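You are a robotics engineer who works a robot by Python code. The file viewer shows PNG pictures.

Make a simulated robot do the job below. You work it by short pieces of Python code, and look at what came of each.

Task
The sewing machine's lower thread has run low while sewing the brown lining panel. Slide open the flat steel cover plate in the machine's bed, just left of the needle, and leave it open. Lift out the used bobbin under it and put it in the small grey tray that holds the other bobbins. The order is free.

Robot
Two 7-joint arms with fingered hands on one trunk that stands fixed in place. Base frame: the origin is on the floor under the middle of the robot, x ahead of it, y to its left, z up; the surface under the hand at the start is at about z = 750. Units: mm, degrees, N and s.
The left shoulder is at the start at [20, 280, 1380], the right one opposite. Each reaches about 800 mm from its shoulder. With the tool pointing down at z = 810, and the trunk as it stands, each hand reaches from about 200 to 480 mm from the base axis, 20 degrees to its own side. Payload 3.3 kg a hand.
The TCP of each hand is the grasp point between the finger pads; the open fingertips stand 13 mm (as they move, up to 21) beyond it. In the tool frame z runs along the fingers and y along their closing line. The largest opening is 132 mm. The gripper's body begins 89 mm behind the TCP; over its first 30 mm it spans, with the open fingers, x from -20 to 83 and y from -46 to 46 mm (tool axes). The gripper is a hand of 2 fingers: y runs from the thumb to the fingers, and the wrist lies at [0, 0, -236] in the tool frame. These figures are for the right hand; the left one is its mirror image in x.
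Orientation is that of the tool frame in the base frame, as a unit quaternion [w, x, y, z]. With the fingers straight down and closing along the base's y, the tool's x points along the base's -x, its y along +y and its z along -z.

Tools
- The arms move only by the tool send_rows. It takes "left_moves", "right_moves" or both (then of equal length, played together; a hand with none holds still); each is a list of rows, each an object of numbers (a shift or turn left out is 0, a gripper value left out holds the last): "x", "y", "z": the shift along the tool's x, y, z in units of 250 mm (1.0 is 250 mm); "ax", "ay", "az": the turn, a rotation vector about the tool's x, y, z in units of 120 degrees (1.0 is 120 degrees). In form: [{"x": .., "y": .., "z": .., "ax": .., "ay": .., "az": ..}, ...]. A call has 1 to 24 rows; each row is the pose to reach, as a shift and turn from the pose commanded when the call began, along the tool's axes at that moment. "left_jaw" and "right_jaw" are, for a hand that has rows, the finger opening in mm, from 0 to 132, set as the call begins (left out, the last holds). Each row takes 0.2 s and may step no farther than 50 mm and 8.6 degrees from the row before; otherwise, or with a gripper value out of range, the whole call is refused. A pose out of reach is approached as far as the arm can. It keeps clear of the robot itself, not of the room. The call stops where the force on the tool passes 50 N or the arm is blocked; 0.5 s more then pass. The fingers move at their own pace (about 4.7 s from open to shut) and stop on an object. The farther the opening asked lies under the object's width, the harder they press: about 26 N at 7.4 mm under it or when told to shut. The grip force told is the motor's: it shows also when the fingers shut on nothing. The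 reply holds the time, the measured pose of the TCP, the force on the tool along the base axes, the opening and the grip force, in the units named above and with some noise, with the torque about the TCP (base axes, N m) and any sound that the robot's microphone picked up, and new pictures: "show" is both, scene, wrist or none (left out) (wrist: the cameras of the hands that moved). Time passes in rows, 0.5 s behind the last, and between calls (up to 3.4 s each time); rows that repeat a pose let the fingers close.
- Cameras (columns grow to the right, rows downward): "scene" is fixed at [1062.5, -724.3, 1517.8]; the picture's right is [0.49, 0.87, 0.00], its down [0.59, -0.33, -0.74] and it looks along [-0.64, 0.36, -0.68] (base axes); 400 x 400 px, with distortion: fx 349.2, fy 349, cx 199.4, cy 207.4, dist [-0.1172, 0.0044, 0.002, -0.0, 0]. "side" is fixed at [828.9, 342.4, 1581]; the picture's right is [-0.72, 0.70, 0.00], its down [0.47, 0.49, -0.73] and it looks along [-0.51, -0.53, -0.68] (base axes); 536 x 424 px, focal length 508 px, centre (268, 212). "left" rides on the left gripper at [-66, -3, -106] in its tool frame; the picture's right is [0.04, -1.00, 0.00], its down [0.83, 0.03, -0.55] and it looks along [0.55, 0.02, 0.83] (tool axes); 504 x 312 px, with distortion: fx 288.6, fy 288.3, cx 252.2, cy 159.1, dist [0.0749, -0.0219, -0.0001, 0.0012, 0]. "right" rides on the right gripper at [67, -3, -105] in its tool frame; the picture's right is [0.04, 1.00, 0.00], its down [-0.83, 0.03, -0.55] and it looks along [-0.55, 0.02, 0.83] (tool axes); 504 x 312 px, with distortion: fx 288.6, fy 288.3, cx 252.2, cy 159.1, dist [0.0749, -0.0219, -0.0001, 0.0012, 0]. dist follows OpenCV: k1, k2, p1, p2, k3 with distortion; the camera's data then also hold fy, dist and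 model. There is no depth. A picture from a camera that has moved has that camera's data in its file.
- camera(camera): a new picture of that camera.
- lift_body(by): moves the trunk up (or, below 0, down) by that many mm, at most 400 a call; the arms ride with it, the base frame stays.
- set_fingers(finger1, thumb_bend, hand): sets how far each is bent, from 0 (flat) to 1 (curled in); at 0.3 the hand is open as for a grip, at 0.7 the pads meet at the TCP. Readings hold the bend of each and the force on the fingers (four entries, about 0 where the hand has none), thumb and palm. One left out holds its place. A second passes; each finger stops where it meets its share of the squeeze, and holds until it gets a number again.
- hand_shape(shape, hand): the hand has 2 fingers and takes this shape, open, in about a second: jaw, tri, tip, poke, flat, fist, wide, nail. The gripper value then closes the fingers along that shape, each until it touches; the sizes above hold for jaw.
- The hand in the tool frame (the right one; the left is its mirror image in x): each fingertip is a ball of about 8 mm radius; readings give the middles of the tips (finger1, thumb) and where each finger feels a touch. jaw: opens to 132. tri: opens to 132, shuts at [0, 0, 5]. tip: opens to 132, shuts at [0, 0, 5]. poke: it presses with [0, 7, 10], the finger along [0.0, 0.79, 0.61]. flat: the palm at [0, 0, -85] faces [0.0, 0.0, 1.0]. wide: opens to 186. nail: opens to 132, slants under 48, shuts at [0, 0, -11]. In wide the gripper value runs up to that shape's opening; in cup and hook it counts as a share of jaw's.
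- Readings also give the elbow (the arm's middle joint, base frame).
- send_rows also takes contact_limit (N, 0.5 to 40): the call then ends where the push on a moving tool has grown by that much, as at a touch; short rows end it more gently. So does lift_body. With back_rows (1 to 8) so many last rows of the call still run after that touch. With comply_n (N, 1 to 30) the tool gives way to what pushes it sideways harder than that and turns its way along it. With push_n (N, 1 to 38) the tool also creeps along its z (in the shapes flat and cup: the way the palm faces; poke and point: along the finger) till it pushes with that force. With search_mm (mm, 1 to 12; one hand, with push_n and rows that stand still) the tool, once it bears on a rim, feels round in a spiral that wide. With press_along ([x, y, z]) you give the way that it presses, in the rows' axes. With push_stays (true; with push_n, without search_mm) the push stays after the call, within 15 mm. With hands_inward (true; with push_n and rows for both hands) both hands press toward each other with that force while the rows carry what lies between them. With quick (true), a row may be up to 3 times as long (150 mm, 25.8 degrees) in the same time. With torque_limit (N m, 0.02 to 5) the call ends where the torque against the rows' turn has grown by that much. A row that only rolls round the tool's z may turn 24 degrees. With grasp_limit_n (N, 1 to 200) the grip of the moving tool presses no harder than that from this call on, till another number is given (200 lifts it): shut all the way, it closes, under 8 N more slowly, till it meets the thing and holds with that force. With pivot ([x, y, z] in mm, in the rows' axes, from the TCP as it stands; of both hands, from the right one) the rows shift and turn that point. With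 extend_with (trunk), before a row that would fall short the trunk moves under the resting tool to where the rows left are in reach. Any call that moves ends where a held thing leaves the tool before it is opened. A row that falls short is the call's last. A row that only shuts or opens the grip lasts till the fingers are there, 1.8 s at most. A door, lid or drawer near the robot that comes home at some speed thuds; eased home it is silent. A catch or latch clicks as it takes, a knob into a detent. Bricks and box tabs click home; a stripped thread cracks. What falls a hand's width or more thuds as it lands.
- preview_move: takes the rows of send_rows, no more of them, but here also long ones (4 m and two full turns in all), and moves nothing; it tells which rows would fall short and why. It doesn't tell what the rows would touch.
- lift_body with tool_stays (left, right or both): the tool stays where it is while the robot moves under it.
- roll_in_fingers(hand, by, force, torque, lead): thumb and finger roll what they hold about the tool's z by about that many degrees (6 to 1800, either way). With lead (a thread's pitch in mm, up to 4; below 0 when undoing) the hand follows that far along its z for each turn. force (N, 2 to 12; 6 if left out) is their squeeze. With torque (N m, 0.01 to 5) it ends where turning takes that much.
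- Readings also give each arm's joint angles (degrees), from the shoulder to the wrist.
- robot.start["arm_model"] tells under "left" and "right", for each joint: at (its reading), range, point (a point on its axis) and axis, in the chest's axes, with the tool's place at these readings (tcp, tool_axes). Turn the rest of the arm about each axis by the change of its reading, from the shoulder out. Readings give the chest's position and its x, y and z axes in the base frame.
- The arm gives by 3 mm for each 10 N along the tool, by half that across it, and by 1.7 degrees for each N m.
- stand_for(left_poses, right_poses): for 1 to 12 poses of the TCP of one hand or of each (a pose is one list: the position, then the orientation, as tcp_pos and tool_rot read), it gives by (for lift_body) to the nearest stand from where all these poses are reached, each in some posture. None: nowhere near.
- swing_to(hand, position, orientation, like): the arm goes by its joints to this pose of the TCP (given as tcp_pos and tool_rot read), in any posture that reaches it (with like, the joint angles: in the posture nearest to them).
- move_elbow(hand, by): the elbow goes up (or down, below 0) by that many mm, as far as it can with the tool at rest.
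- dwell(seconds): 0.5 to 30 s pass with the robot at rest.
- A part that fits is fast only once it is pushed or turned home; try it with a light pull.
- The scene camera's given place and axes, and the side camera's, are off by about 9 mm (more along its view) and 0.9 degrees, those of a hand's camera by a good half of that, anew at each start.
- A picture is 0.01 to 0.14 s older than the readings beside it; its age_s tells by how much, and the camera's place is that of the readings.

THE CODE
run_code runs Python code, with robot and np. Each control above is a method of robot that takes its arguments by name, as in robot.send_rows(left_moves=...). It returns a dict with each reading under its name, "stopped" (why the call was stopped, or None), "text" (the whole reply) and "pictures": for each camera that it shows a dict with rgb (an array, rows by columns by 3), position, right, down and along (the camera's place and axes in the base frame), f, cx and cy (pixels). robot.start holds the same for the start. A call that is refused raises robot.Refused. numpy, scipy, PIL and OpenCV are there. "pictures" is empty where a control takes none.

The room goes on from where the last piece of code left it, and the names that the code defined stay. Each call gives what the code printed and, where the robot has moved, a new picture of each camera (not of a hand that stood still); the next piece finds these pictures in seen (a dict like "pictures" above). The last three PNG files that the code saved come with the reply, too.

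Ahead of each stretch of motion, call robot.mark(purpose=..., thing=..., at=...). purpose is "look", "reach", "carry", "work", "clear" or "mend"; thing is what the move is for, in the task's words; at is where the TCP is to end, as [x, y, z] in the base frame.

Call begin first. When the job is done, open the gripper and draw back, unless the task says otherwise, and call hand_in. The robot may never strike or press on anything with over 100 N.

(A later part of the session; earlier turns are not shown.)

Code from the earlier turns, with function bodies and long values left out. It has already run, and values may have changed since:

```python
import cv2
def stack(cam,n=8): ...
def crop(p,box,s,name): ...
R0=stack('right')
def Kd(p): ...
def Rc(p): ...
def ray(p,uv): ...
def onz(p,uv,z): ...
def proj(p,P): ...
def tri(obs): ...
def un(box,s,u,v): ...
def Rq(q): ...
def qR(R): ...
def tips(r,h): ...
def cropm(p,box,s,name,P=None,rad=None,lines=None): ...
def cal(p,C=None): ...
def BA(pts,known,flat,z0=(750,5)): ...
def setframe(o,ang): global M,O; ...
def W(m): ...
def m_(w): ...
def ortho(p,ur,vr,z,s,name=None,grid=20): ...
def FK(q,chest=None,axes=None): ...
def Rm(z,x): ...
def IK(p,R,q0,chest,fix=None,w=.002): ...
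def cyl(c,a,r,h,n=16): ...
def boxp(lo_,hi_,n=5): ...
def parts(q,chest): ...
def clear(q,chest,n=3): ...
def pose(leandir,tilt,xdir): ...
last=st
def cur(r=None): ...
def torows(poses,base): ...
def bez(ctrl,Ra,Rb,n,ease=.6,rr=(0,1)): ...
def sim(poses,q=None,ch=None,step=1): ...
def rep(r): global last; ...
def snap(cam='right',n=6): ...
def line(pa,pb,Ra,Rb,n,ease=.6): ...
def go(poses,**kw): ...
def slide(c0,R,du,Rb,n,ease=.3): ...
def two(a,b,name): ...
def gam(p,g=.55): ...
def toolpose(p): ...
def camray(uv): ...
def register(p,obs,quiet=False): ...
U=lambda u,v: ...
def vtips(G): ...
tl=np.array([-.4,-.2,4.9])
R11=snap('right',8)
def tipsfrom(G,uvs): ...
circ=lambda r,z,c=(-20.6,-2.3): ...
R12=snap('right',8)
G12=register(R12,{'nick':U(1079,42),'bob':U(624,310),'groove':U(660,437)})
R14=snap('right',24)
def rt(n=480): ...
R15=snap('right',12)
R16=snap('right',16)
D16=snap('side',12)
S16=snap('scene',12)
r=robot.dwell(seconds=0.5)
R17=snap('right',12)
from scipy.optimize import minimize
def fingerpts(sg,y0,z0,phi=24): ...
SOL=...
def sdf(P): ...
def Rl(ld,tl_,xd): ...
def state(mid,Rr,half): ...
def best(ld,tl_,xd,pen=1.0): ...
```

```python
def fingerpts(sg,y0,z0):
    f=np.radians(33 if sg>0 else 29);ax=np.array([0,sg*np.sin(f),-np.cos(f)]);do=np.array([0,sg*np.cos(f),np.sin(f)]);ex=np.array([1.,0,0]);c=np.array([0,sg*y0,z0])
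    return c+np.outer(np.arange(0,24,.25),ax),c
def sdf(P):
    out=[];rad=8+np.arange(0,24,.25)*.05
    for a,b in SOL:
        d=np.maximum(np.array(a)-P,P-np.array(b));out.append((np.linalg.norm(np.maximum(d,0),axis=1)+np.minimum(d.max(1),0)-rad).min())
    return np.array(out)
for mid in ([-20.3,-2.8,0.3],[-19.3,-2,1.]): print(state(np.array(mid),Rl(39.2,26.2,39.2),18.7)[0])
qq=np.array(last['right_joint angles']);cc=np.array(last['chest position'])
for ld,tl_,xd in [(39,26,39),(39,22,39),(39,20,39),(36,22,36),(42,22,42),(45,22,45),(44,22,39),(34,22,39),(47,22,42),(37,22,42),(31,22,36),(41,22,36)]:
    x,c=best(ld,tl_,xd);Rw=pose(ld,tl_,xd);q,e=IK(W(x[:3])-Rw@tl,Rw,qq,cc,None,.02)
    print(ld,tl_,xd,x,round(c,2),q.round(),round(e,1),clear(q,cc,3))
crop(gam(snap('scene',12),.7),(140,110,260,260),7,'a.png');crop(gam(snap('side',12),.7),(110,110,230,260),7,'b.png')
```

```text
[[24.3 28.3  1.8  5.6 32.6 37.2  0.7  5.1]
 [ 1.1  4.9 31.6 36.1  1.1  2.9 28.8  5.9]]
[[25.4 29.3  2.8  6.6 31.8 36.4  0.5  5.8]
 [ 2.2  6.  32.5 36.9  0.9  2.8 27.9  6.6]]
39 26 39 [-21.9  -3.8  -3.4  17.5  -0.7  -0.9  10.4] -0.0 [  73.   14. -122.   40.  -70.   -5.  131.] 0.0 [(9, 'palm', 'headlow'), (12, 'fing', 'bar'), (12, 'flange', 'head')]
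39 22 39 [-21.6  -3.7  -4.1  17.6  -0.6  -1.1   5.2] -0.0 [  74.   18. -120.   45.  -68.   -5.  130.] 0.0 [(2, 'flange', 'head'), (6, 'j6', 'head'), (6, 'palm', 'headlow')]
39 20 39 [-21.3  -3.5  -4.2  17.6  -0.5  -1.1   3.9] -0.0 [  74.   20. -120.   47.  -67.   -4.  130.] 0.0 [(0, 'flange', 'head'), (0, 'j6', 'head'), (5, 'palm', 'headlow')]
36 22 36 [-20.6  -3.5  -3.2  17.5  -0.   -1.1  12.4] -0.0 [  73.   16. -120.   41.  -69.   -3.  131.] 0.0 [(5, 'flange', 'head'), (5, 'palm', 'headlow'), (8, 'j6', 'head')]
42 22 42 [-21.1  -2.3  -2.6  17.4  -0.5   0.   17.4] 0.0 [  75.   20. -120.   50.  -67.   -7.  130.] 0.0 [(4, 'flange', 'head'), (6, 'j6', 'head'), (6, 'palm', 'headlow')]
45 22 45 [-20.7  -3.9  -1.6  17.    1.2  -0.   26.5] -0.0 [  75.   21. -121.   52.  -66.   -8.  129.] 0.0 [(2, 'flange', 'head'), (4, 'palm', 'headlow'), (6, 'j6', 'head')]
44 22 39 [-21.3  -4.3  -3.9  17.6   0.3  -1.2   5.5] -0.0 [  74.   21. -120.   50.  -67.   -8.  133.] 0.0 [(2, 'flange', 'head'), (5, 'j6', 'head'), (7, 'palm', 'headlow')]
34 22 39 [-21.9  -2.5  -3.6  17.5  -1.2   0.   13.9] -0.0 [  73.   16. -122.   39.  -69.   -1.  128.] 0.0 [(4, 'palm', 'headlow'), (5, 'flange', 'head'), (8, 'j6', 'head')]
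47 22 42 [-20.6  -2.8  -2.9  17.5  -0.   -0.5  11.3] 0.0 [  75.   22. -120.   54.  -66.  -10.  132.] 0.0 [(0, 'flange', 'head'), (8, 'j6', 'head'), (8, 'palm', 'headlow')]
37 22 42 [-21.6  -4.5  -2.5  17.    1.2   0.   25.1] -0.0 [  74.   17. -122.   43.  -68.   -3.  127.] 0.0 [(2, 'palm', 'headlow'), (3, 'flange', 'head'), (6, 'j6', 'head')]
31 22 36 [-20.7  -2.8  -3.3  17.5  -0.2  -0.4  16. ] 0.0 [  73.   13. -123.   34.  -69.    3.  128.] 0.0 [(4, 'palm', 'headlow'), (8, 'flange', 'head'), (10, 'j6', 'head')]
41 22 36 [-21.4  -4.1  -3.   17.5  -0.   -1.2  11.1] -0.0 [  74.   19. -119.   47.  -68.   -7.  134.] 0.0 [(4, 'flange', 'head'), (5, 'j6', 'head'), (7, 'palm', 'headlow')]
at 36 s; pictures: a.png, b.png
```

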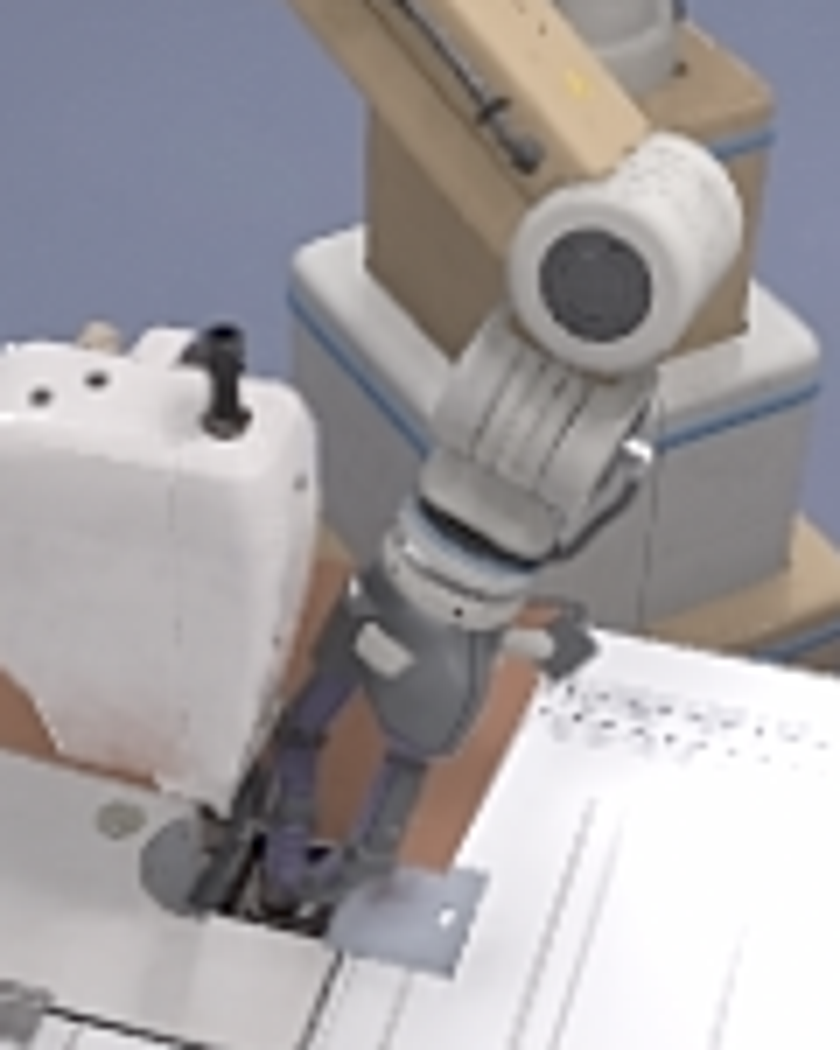

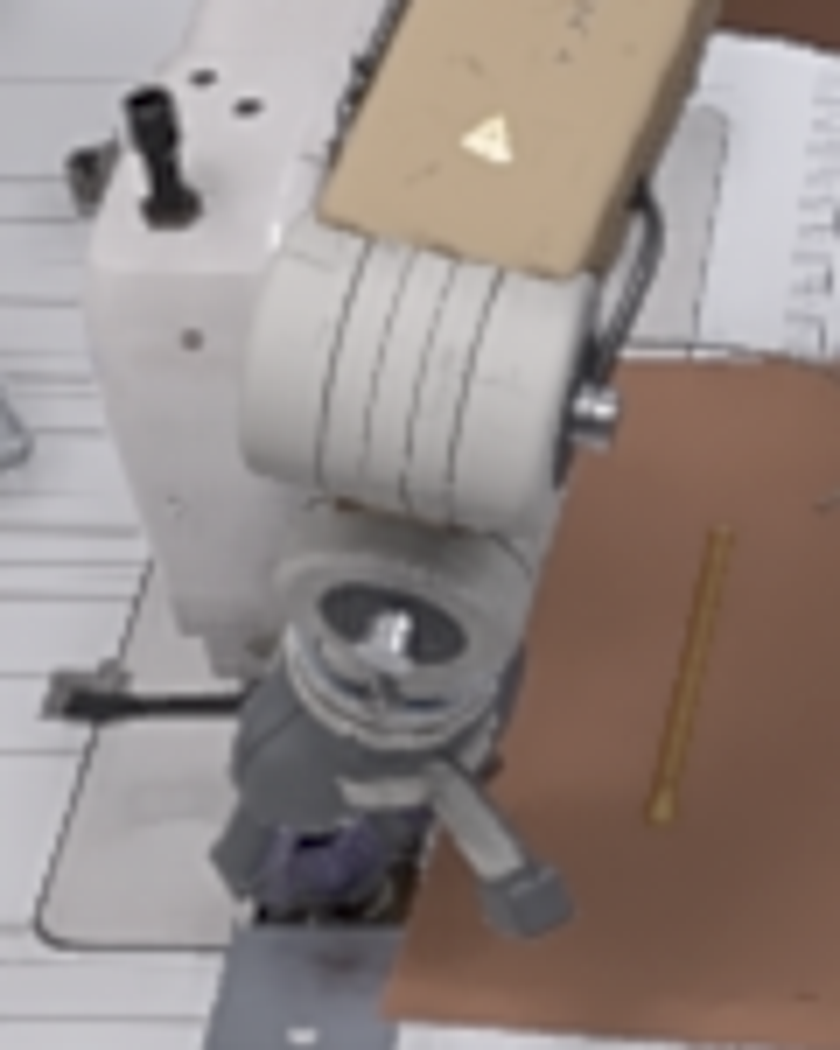

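```python
q12=[74.5,14.7,-121.6,43.7,-70.8,-6.7,132.9];q13=[74.5,14.6,-121.6,43.6,-70.9,-6.7,132.9];q11=[77.1,15.8,-120.5,48.7,-73.5,-7.6,135.5]
for q in (q11,q12,q13,qq): print(m_(FK(q,cc,last['chest axes'])[0]))
G16=register(R16,{'nick':U(1060,24),'pcl':U(862,317),'groove':U(665,413)})
print('visual shift',(G16['position']-G12['position'])@M)
dfk=m_(FK(qq,cc,last['chest axes'])[0])-m_(FK(q12,cc,last['chest axes'])[0])
dn=(dfk+(G16['position']-G12['position'])@M)/2;print(dn)
p,R=cur();RG=pose(39,24,39)
d=np.array([-1.6,-.7,0])-dn;d[2]=0.5
c0=p+R@tl
ps=[(c-Rr@tl,Rr) for c,Rr in line(c0,c0+M@d,R,RG,5)]
robot.mark(purpose='mend',thing='used bobbin',at=(ps[-1][0]+[0,0,-10]).tolist())
r=go(ps,right_jaw=20);rt()
print(m_(FK(last['right_joint angles'],cc,last['chest axes'])[0]))
R18=snap('right',3);R18=snap('right',10);crop(gam(R18),(175,65,335,185),8,'b.png');crop(gam(R18,.7),(0,0,504,312),2.5,'c.png')
```

```text
[-13.4   6.4  22.8]
[-18.8   1.2   6.1]
[-18.7   1.4   6.4]
[-17.7   3.5  13.2]
shift [0.8 0.3 1.3] [-0.12, 0.12, -0.05] res px [ 0.4  0.  -1.2 -0.3  0.8  0.5]
visual shift [1.3 3.  8.1]
[1.2 2.7 7.6]
t 37.0 stop None | m [-18.5  -1.1  11.5] F(m) [-0.2 -0.1  0. ] w 19.4 gf 0.1 ff [0.0, 0.0, 0.0, 0.0, 0.1, 0.0]
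  lean dir 39.6 tilt 23.9 tips [[-8.7, -16.0, 7.6], [-31.4, 12.0, 6.4]] q [76.4, 18.6, -119.6, 49.3, -70.8, -7.6, 133.3] chest [7.5, -0.7, 1239.1] [(5, 'flange', 'head'), (5, 'palm', 'headlow'), (9, 'fing', 'headlow')]
right_tcp_pos: [436.9, -405.9, 761.8]
right_tool_rot: [0.14, 0.727, 0.655, -0.153]
right_wrist_force: [-0.1, -0.2, 0.0]
right_torque: [-0.02, -0.02, -0.01]
right_grip_width: 19.4
right_gripper_force: 0.1
right_shape: jaw
right_bend: [0.64, 0.64]
right_finger forces: [0.0, 0.0, 0.0, 0.0, 0.1, 0.0]
right_fingertips: [[-0.1, 17.7, 4.4], [0.4, -18.3, 5.3]]
right_joint angles: [76.4, 18.6, -119.6, 49.3, -70.8, -7.6, 133.3]
right_elbow: [292.3, -351.3, 1153.7]
right joints allow a 
[-19.9  -0.   14.2]
at 37 s; pictures: scene, right, side, b.png, c.png
```

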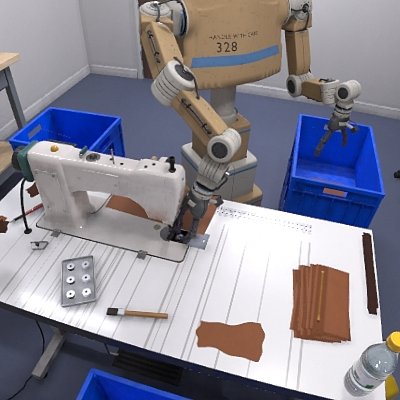

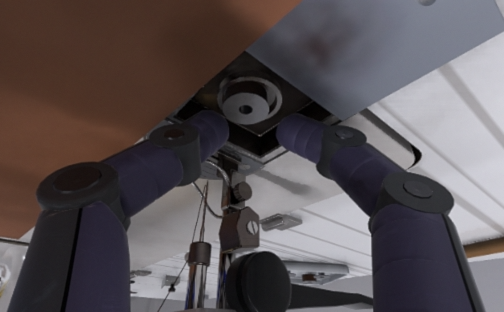

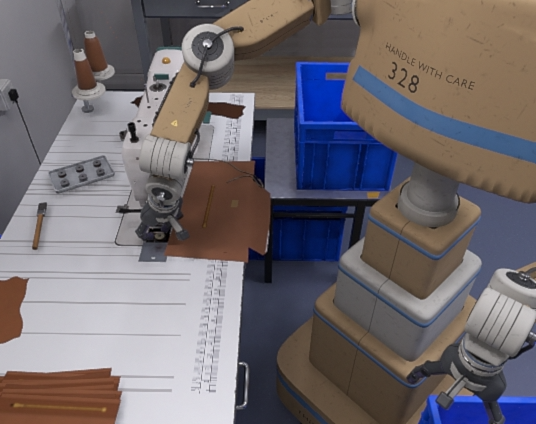

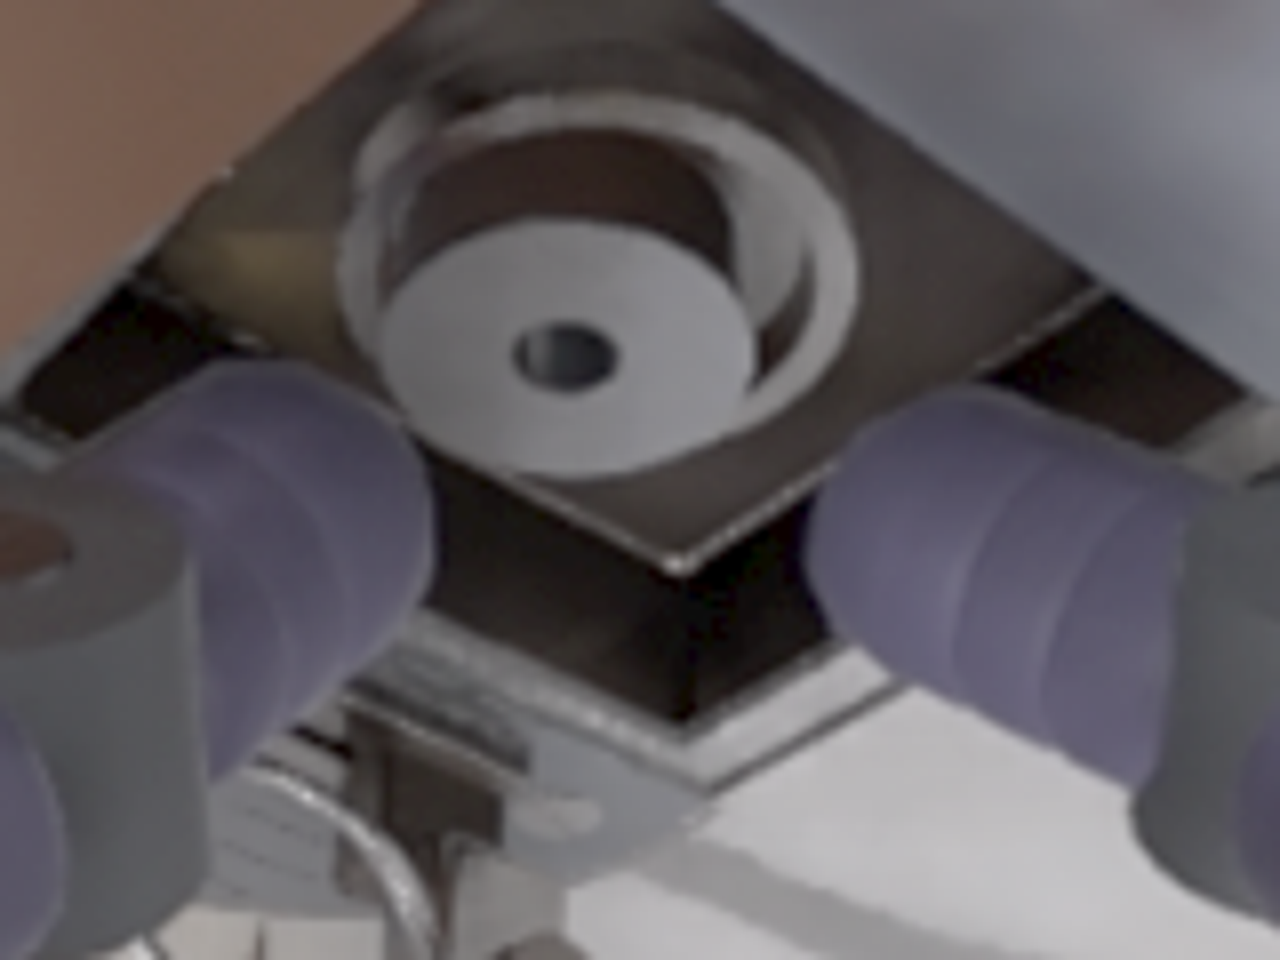

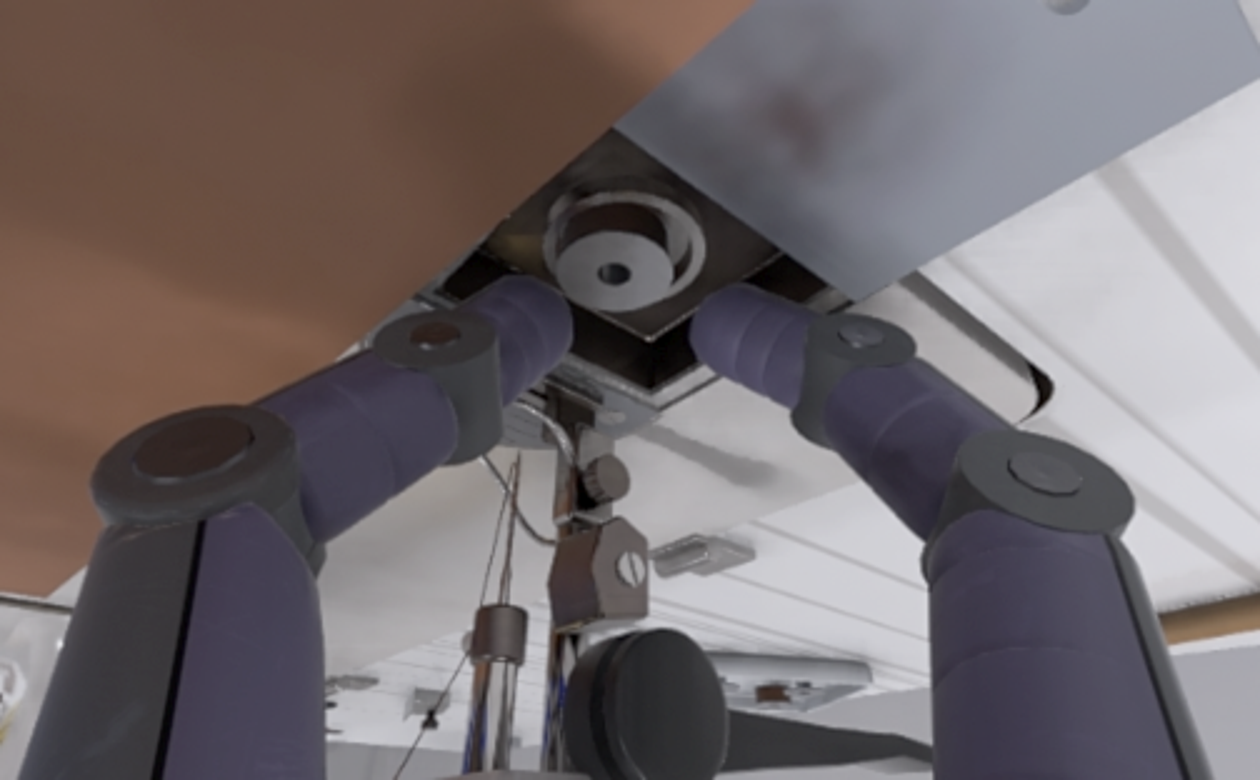

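```python
p,R=cur();ey=R[:,1].copy();ey[2]=0
ps=[(p+a*ey+[0,0,z],R) for a,z in [(-1.5,-2),(-2.6,-4.5),(-2.6,-7),(-2,-8.5),(-1.5,-9.6),(-1.3,-10.6),(-1.3,-11.6),(-1.3,-12.6)]]
robot.mark(purpose='mend',thing='used bobbin',at=ps[-1][0].tolist())
r=go(ps,contact_limit=8);rt()
def fk(): print('fk',m_(FK(last['right_joint angles'],last['chest position'],last['chest axes'])[0]))
fk()
R19=snap('right',3);R19=snap('right',10);crop(gam(R19),(175,65,335,185),8,'b.png')
```

```text
t 38.9 stop None | m [-19.3  -2.2   1.8] F(m) [-1.  -0.4  6.7] w 19.7 gf 0.2 ff [3.9, 0.0, 0.0, 0.0, 3.6, 0.0]
  lean dir 40.4 tilt 24.1 tips [[-10.1, -17.5, -3.0], [-32.2, 10.8, -3.4]] q [74.7, 17.5, -120.0, 46.4, -69.4, -7.4, 132.3] chest [7.3, -0.0, 1238.9] [(5, 'palm', 'headlow'), (7, 'flange', 'head'), (12, 'fing', 'lever')]
right_tcp_pos: [437.1, -407.3, 752.1]
right_tool_rot: [0.143, 0.727, 0.655, -0.152]
right_wrist_force: [-0.4, -1.0, 6.7]
right_torque: [0.0, -0.08, -0.02]
right_grip_width: 19.7
right_gripper_force: 0.2
right_shape: jaw
right_bend: [0.65, 0.64]
right_finger forces: [3.9, 0.0, 0.0, 0.0, 3.6, 0.0]
right_fingertips: [[-0.3, 17.6, 5.6], [0.4, -18.3, 5.3]]
right_touch: [[4.9, 28.9, 0.4], [5.2, -19.8, 11.6]]
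right_joint angles: [74.7, 17.5, -120.0, 46.4, -69.4, -7.4, 132.3]
right_e
fk [-20.4  -0.2   3.7]
at 39 s; pictures: scene, right, side, b.png
```

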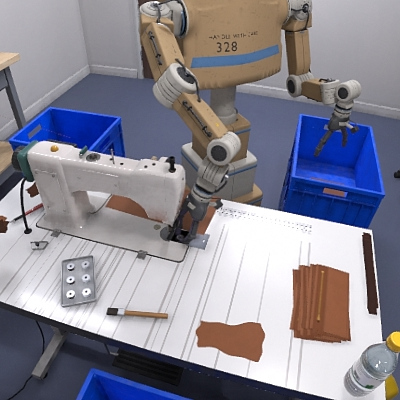

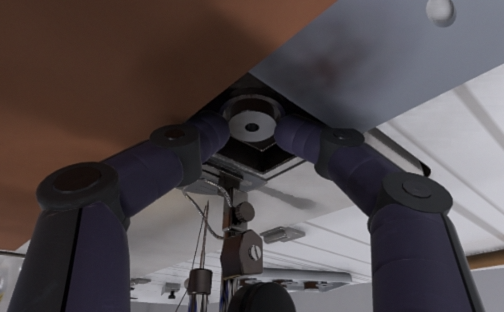

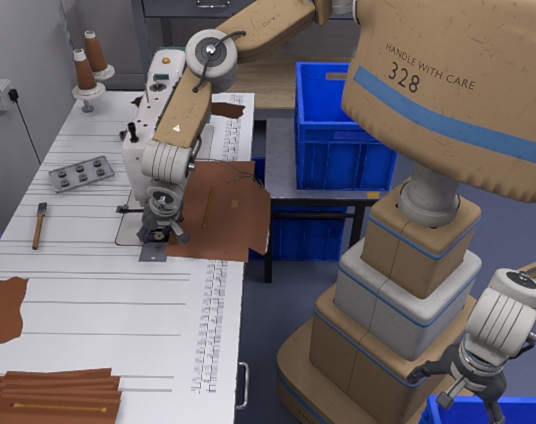

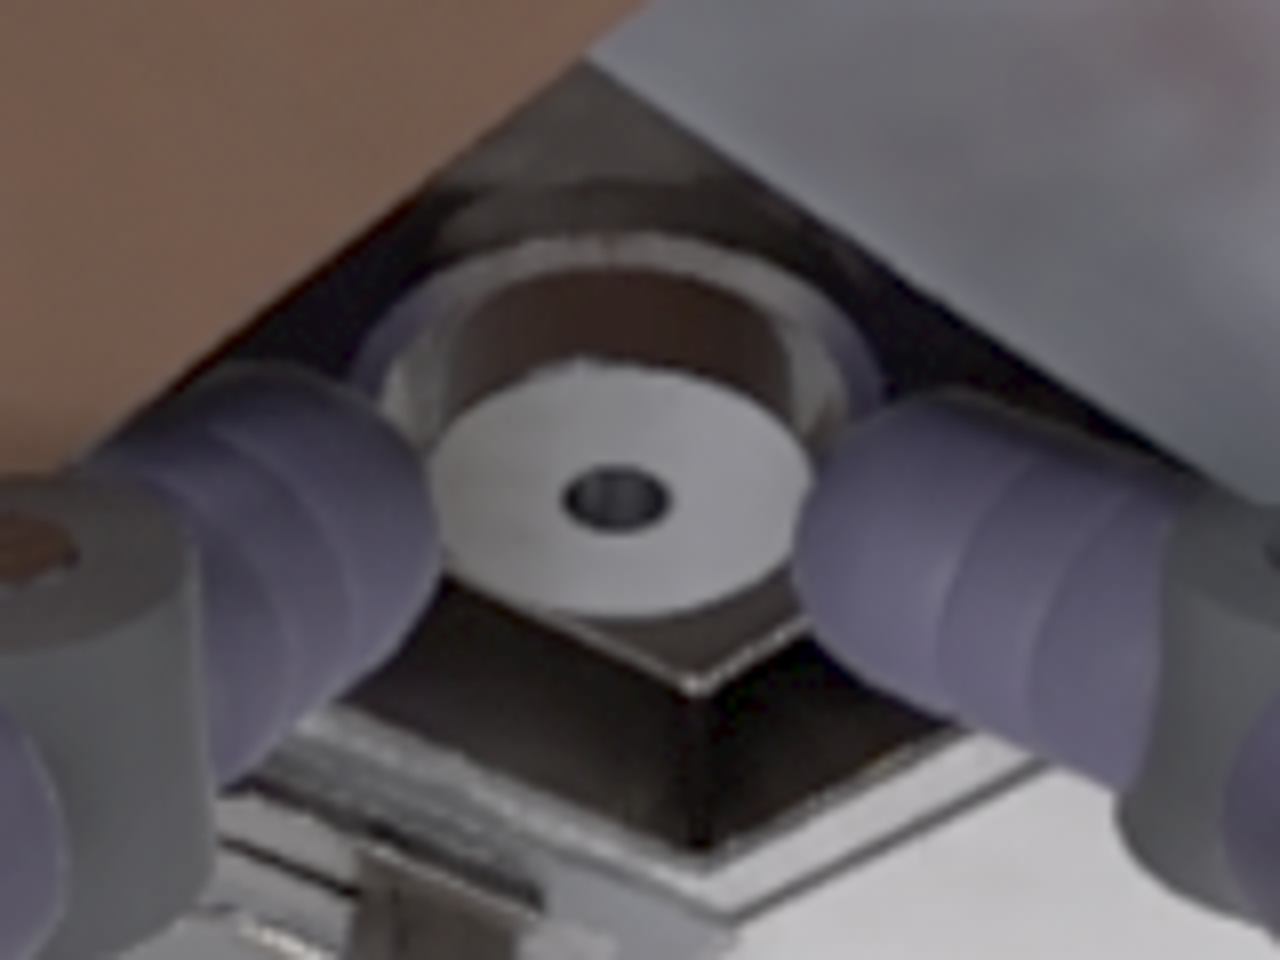

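```python
p,R=cur()
ps=[(p+M@np.array(d),R) for d in [(0,0,0.2),(.2,.2,.5),(.4,.4,.7),(.5,.5,.8)]]
robot.mark(purpose='mend',thing='used bobbin',at=ps[-1][0].tolist())
r=go(ps,right_jaw=0,grasp_limit_n=4);rt();fk()
R20=snap('right',3);R20=snap('right',10);crop(gam(R20),(175,65,335,185),8,'b.png')
```

```text
t 40.0 stop None | m [-17.8  -2.4   2.3] F(m) [-1.8 -0.8  6. ] w 15.4 gf 4.2 ff [6.7, 0.1, 0.0, 0.0, 6.1, 0.0]
  lean dir 39.6 tilt 24.3 tips [[-9.4, -15.6, -1.9], [-28.3, 8.1, -1.4]] q [74.7, 17.2, -120.0, 45.9, -69.5, -7.1, 132.1] chest [7.5, -0.0, 1238.8] [(6, 'palm', 'headlow'), (8, 'flange', 'head'), (13, 'fing', 'lever')]
right_tcp_pos: [438.3, -406.4, 752.6]
right_tool_rot: [0.142, 0.727, 0.654, -0.155]
right_wrist_force: [-0.7, -1.8, 6.0]
right_torque: [-0.01, -0.03, -0.05]
right_grip_width: 15.4
right_gripper_force: 4.2
right_shape: jaw
right_bend: [0.66, 0.65]
right_finger forces: [6.7, 0.1, 0.0, 0.0, 6.1, 0.0]
right_fingertips: [[0.1, 15.5, 4.6], [0.1, -14.8, 4.0]]
right_touch: [[3.5, 15.7, 5.1], [1.4, -11.1, 7.8]]
right_joint angles: [74.7, 17.2, -120.0, 45.9, -69.5, -7.1, 132.1]
right_e
fk [-19.    0.1   3.9]
at 40 s; pictures: scene, right, side, b.png
```

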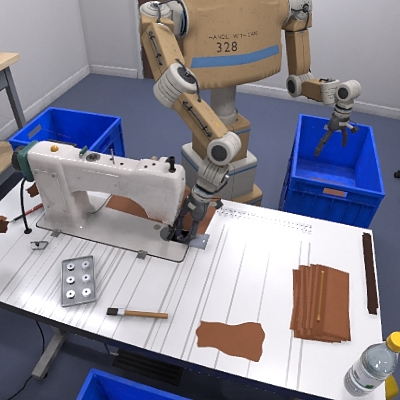

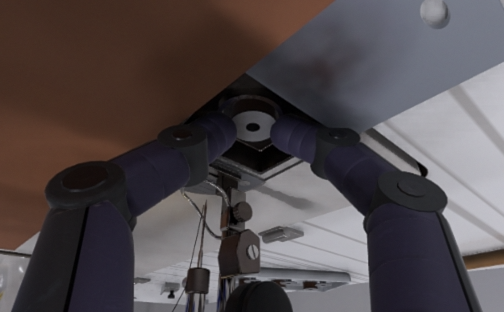

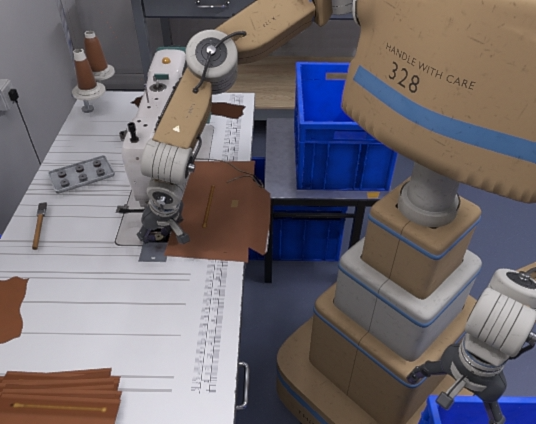

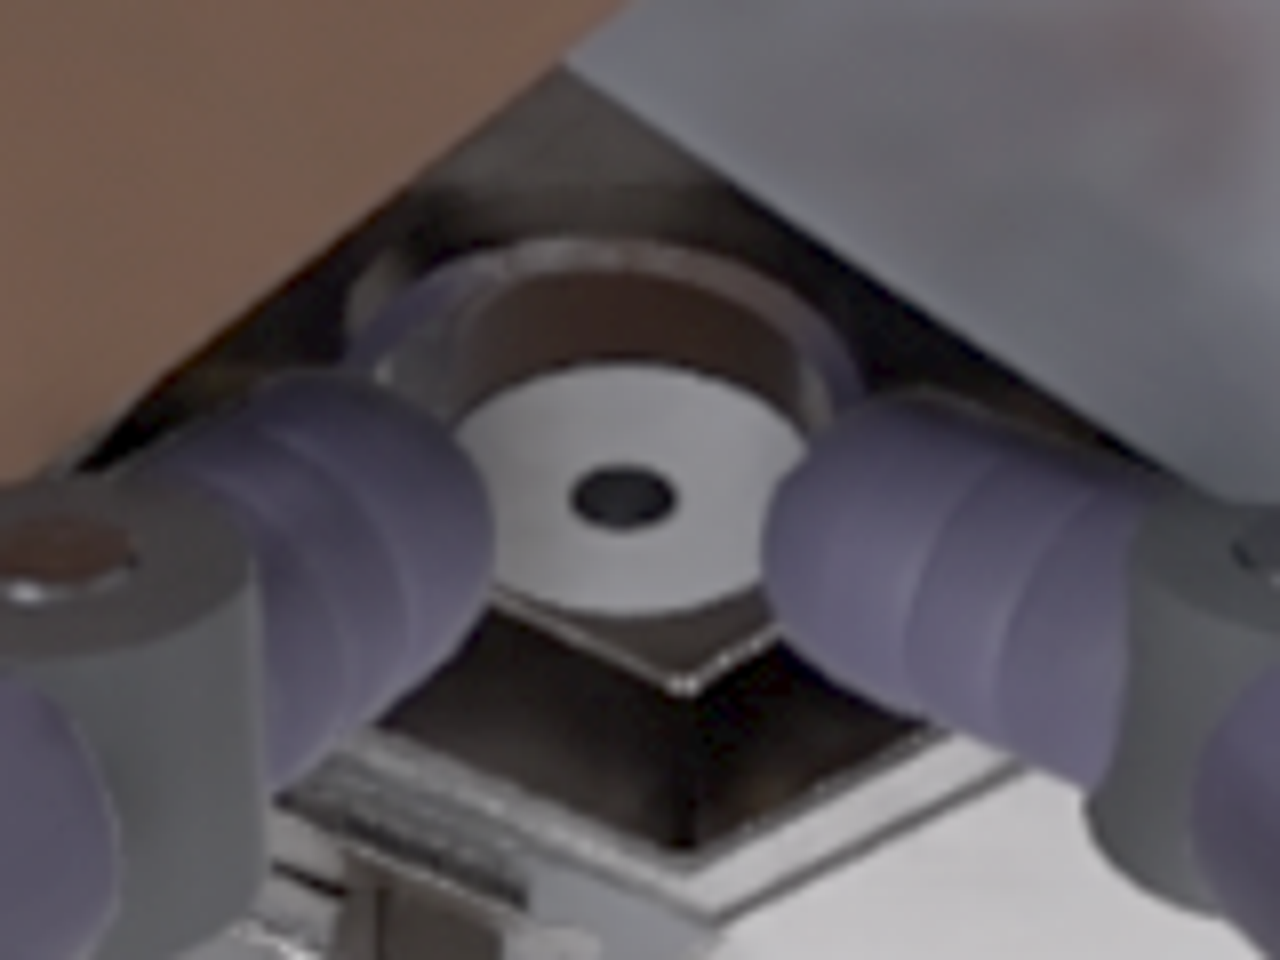

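```python
p,R=cur()
ps=[(p+M@np.array(d),R) for d in [(0,0,1.5),(-.2,0,3.5),(-.3,0,6),(0,0.2,9),(0.6,0.6,12)]]
robot.mark(purpose='carry',thing='used bobbin',at=W([-237,-215,14]).tolist())
r=go(ps);rt();fk()
R21=snap('right',3);R21=snap('right',10);crop(gam(R21),(175,65,335,185),8,'b.png')
```

```text
t 41.4 stop stopped in row 5 (right hand): the held thing left the tool; the commanded pose is now the measured one | m [-18.2  -1.6  12.3] F(m) [-0.1  0.6  0.6] w 5.6 gf 0.1 ff [0.0, 0.1, 0.0, 0.0, 0.0, 0.1]
  lean dir 39.6 tilt 23.9 tips [[-13.9, -9.9, 7.3], [-25.4, 5.3, 8.6]] q [76.2, 18.6, -119.0, 49.3, -71.0, -8.1, 133.2] chest [7.2, -0.2, 1238.2] [(7, 'flange', 'head'), (7, 'palm', 'headlow'), (11, 'fing', 'headlow')]
right_tcp_pos: [437.4, -406.1, 762.6]
right_tool_rot: [0.14, 0.727, 0.655, -0.153]
right_wrist_force: [-0.5, 0.4, 0.6]
right_torque: [0.03, 0.0, 0.01]
right_grip_width: 5.6
right_gripper_force: 0.1
right_shape: jaw
right_bend: [0.69, 0.68]
right_finger forces: [0.0, 0.1, 0.0, 0.0, 0.0, 0.1]
right_fingertips: [[0.3, 9.2, 5.4], [0.4, -9.9, 3.8]]
right_joint angles: [76.2, 18.6, -119.0, 49.3, -71.0, -8.1, 133.2]
right_elbow: [294.3, -349.3, 1155.0]
right joints allow a turn abou
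fk [-18.8   1.5  12.9]
at 41 s; pictures: scene, right, side, b.png
```

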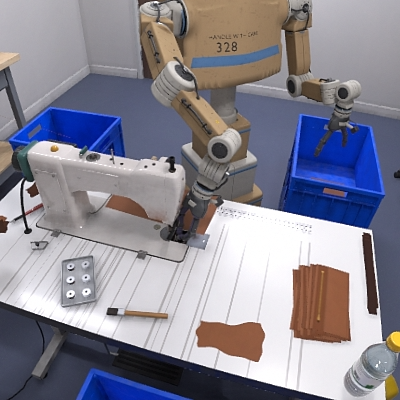

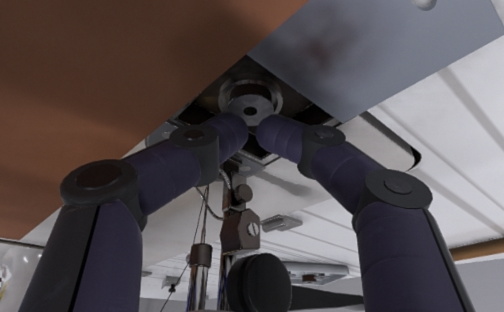

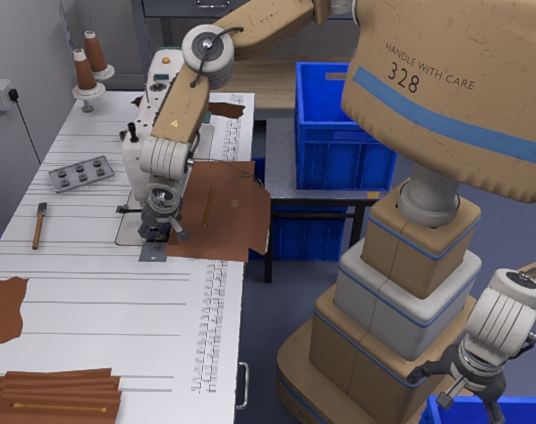

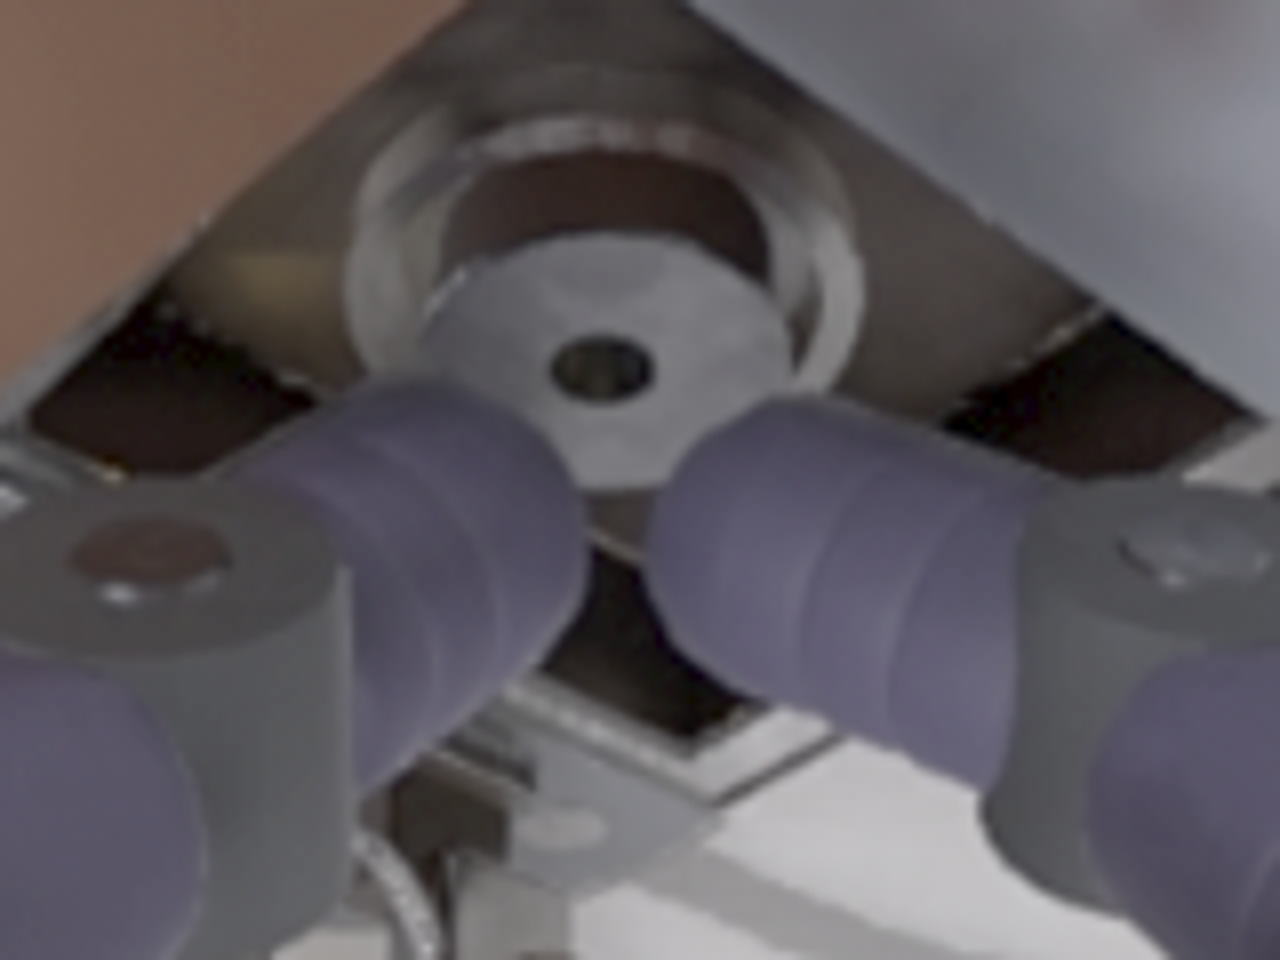

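```python
a=R15['rgb'].astype(float);b=R16['rgb'].astype(float)
for k,nm in ((4,'a.png'),(12,'b.png')):
    g=dict(R15);g['rgb']=np.clip(b+k*cv2.GaussianBlur(a-b,(0,0),.6),0,255).astype(np.uint8)
    crop(gam(g),(175,65,335,185),7,nm)
crop(gam(R20,.45),(200,85,305,160),12,'c.png')
```

```text
at 41 s; pictures: a.png, b.png, c.png
```

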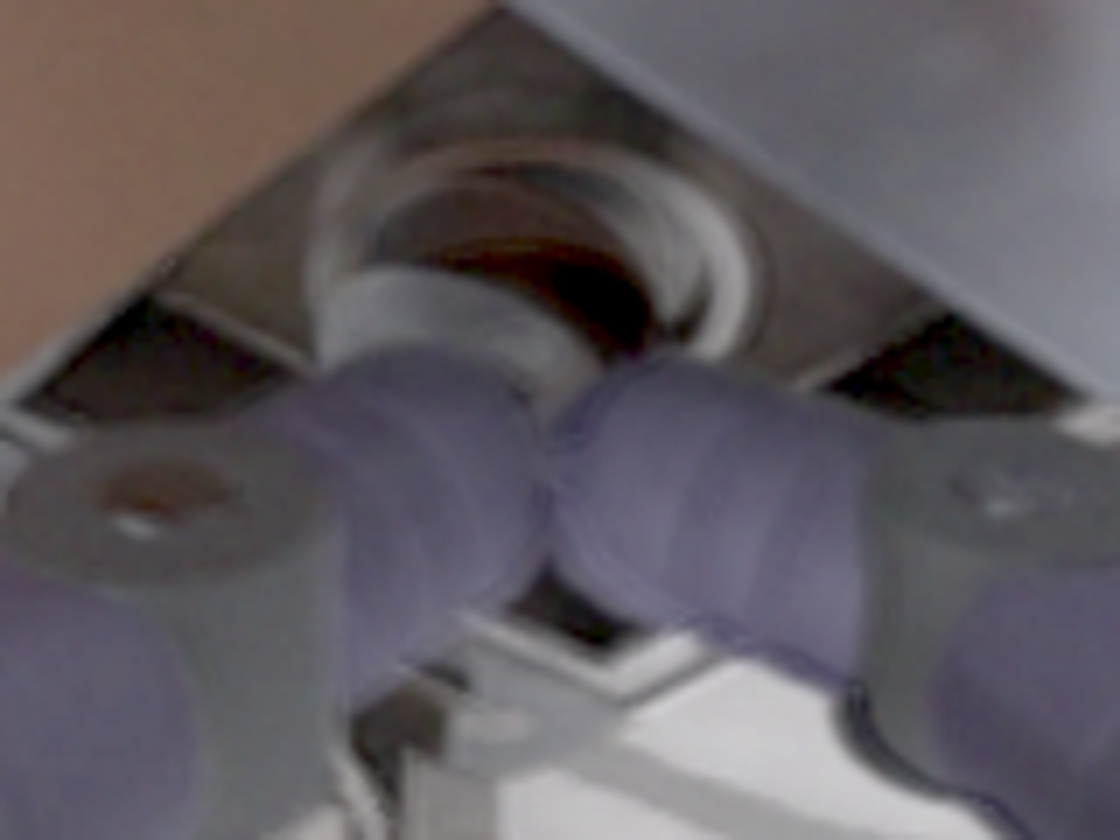

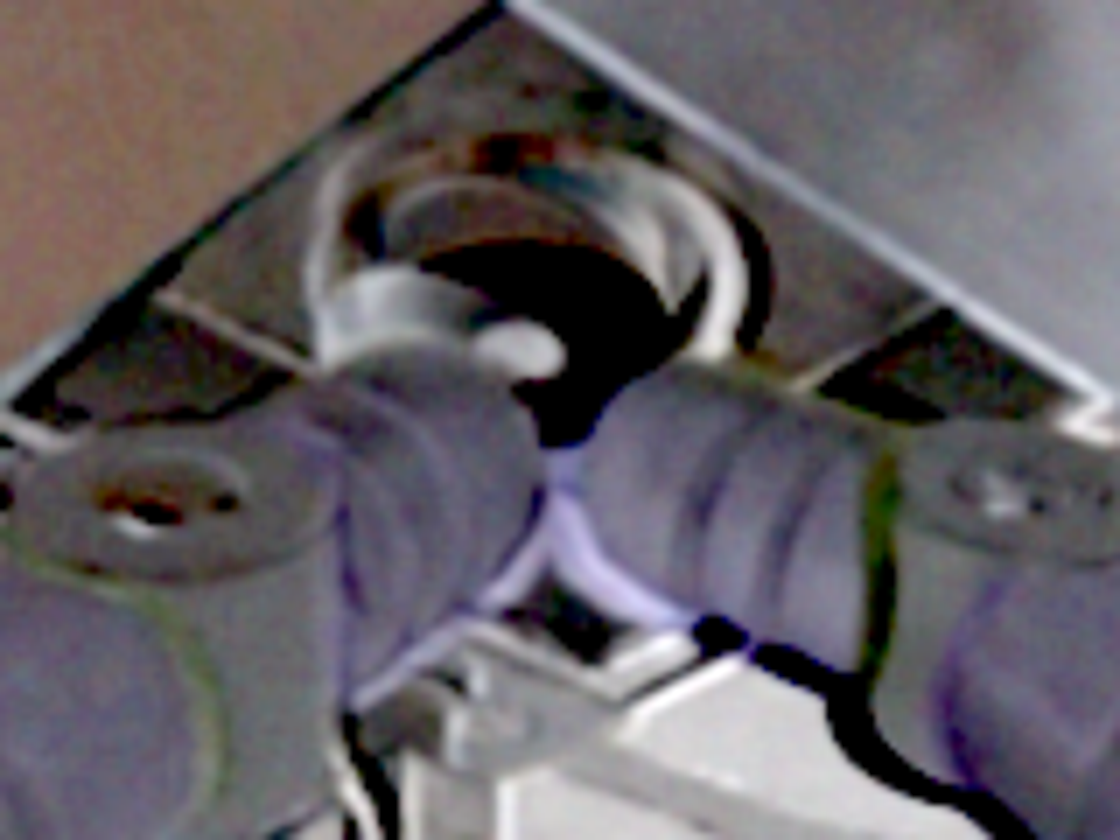

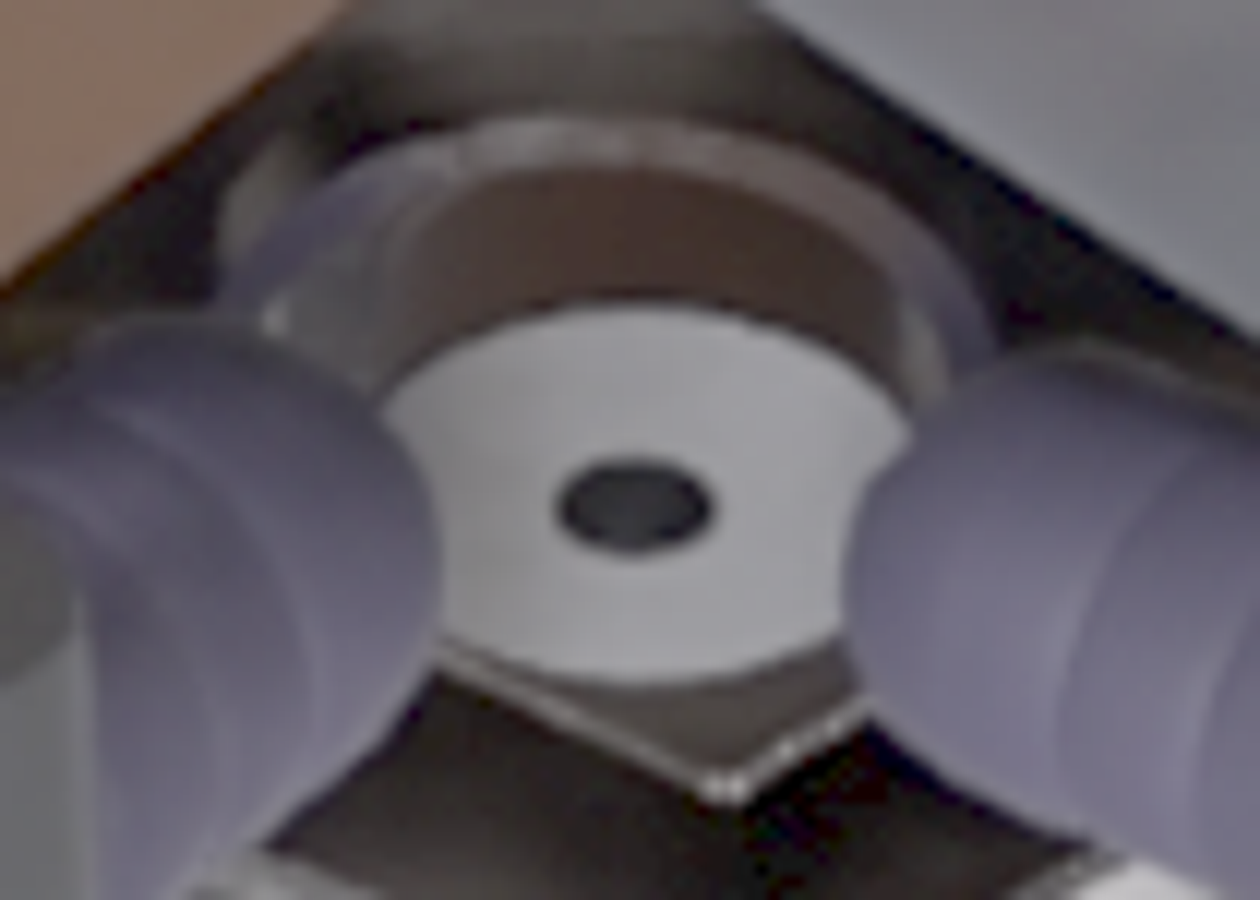

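```python
p,R=cur()
ps=line(p,p+M@[-1.2,-.6,-1],R,R,4)
robot.mark(purpose='mend',thing='used bobbin',at=(ps[-1][0]+[0,0,-9]).tolist())
r=go(ps,right_jaw=20,grasp_limit_n=8);rt();fk()
R22=snap('right',3);R22=snap('right',10);crop(gam(R22),(175,65,335,185),8,'b.png')
```

```text
t 42.7 stop None | m [-18.5  -1.7  12.3] F(m) [-0.1 -0.1  0.1] w 19.1 gf 0.0 ff [0.0, 0.0, 0.0, 0.0, 0.0, 0.0]
  lean dir 39.6 tilt 23.9 tips [[-8.9, -17.2, 7.7], [-32.6, 11.8, 7.7]] q [76.2, 18.6, -119.0, 49.2, -71.0, -8.1, 133.1] chest [7.2, -0.3, 1238.2] [(6, 'flange', 'head'), (6, 'palm', 'headlow'), (11, 'fing', 'headlow')]
right_tcp_pos: [437.3, -406.3, 762.6]
right_tool_rot: [0.14, 0.727, 0.655, -0.153]
right_wrist_force: [0.0, -0.1, 0.1]
right_torque: [0.0, -0.03, 0.02]
right_grip_width: 19.1
right_gripper_force: 0.0
right_shape: jaw
right_bend: [0.64, 0.64]
right_finger forces: [0.0, 0.0, 0.0, 0.0, 0.0, 0.0]
right_fingertips: [[-0.3, 18.1, 5.2], [-0.4, -19.4, 5.1]]
right_joint angles: [76.2, 18.6, -119.0, 49.2, -71.0, -8.1, 133.1]
right_elbow: [294.3, -349.3, 1155.0]
right joints allow a tur
fk [-19.1   0.9  13.1]
at 43 s; pictures: scene, right, side, b.png
```

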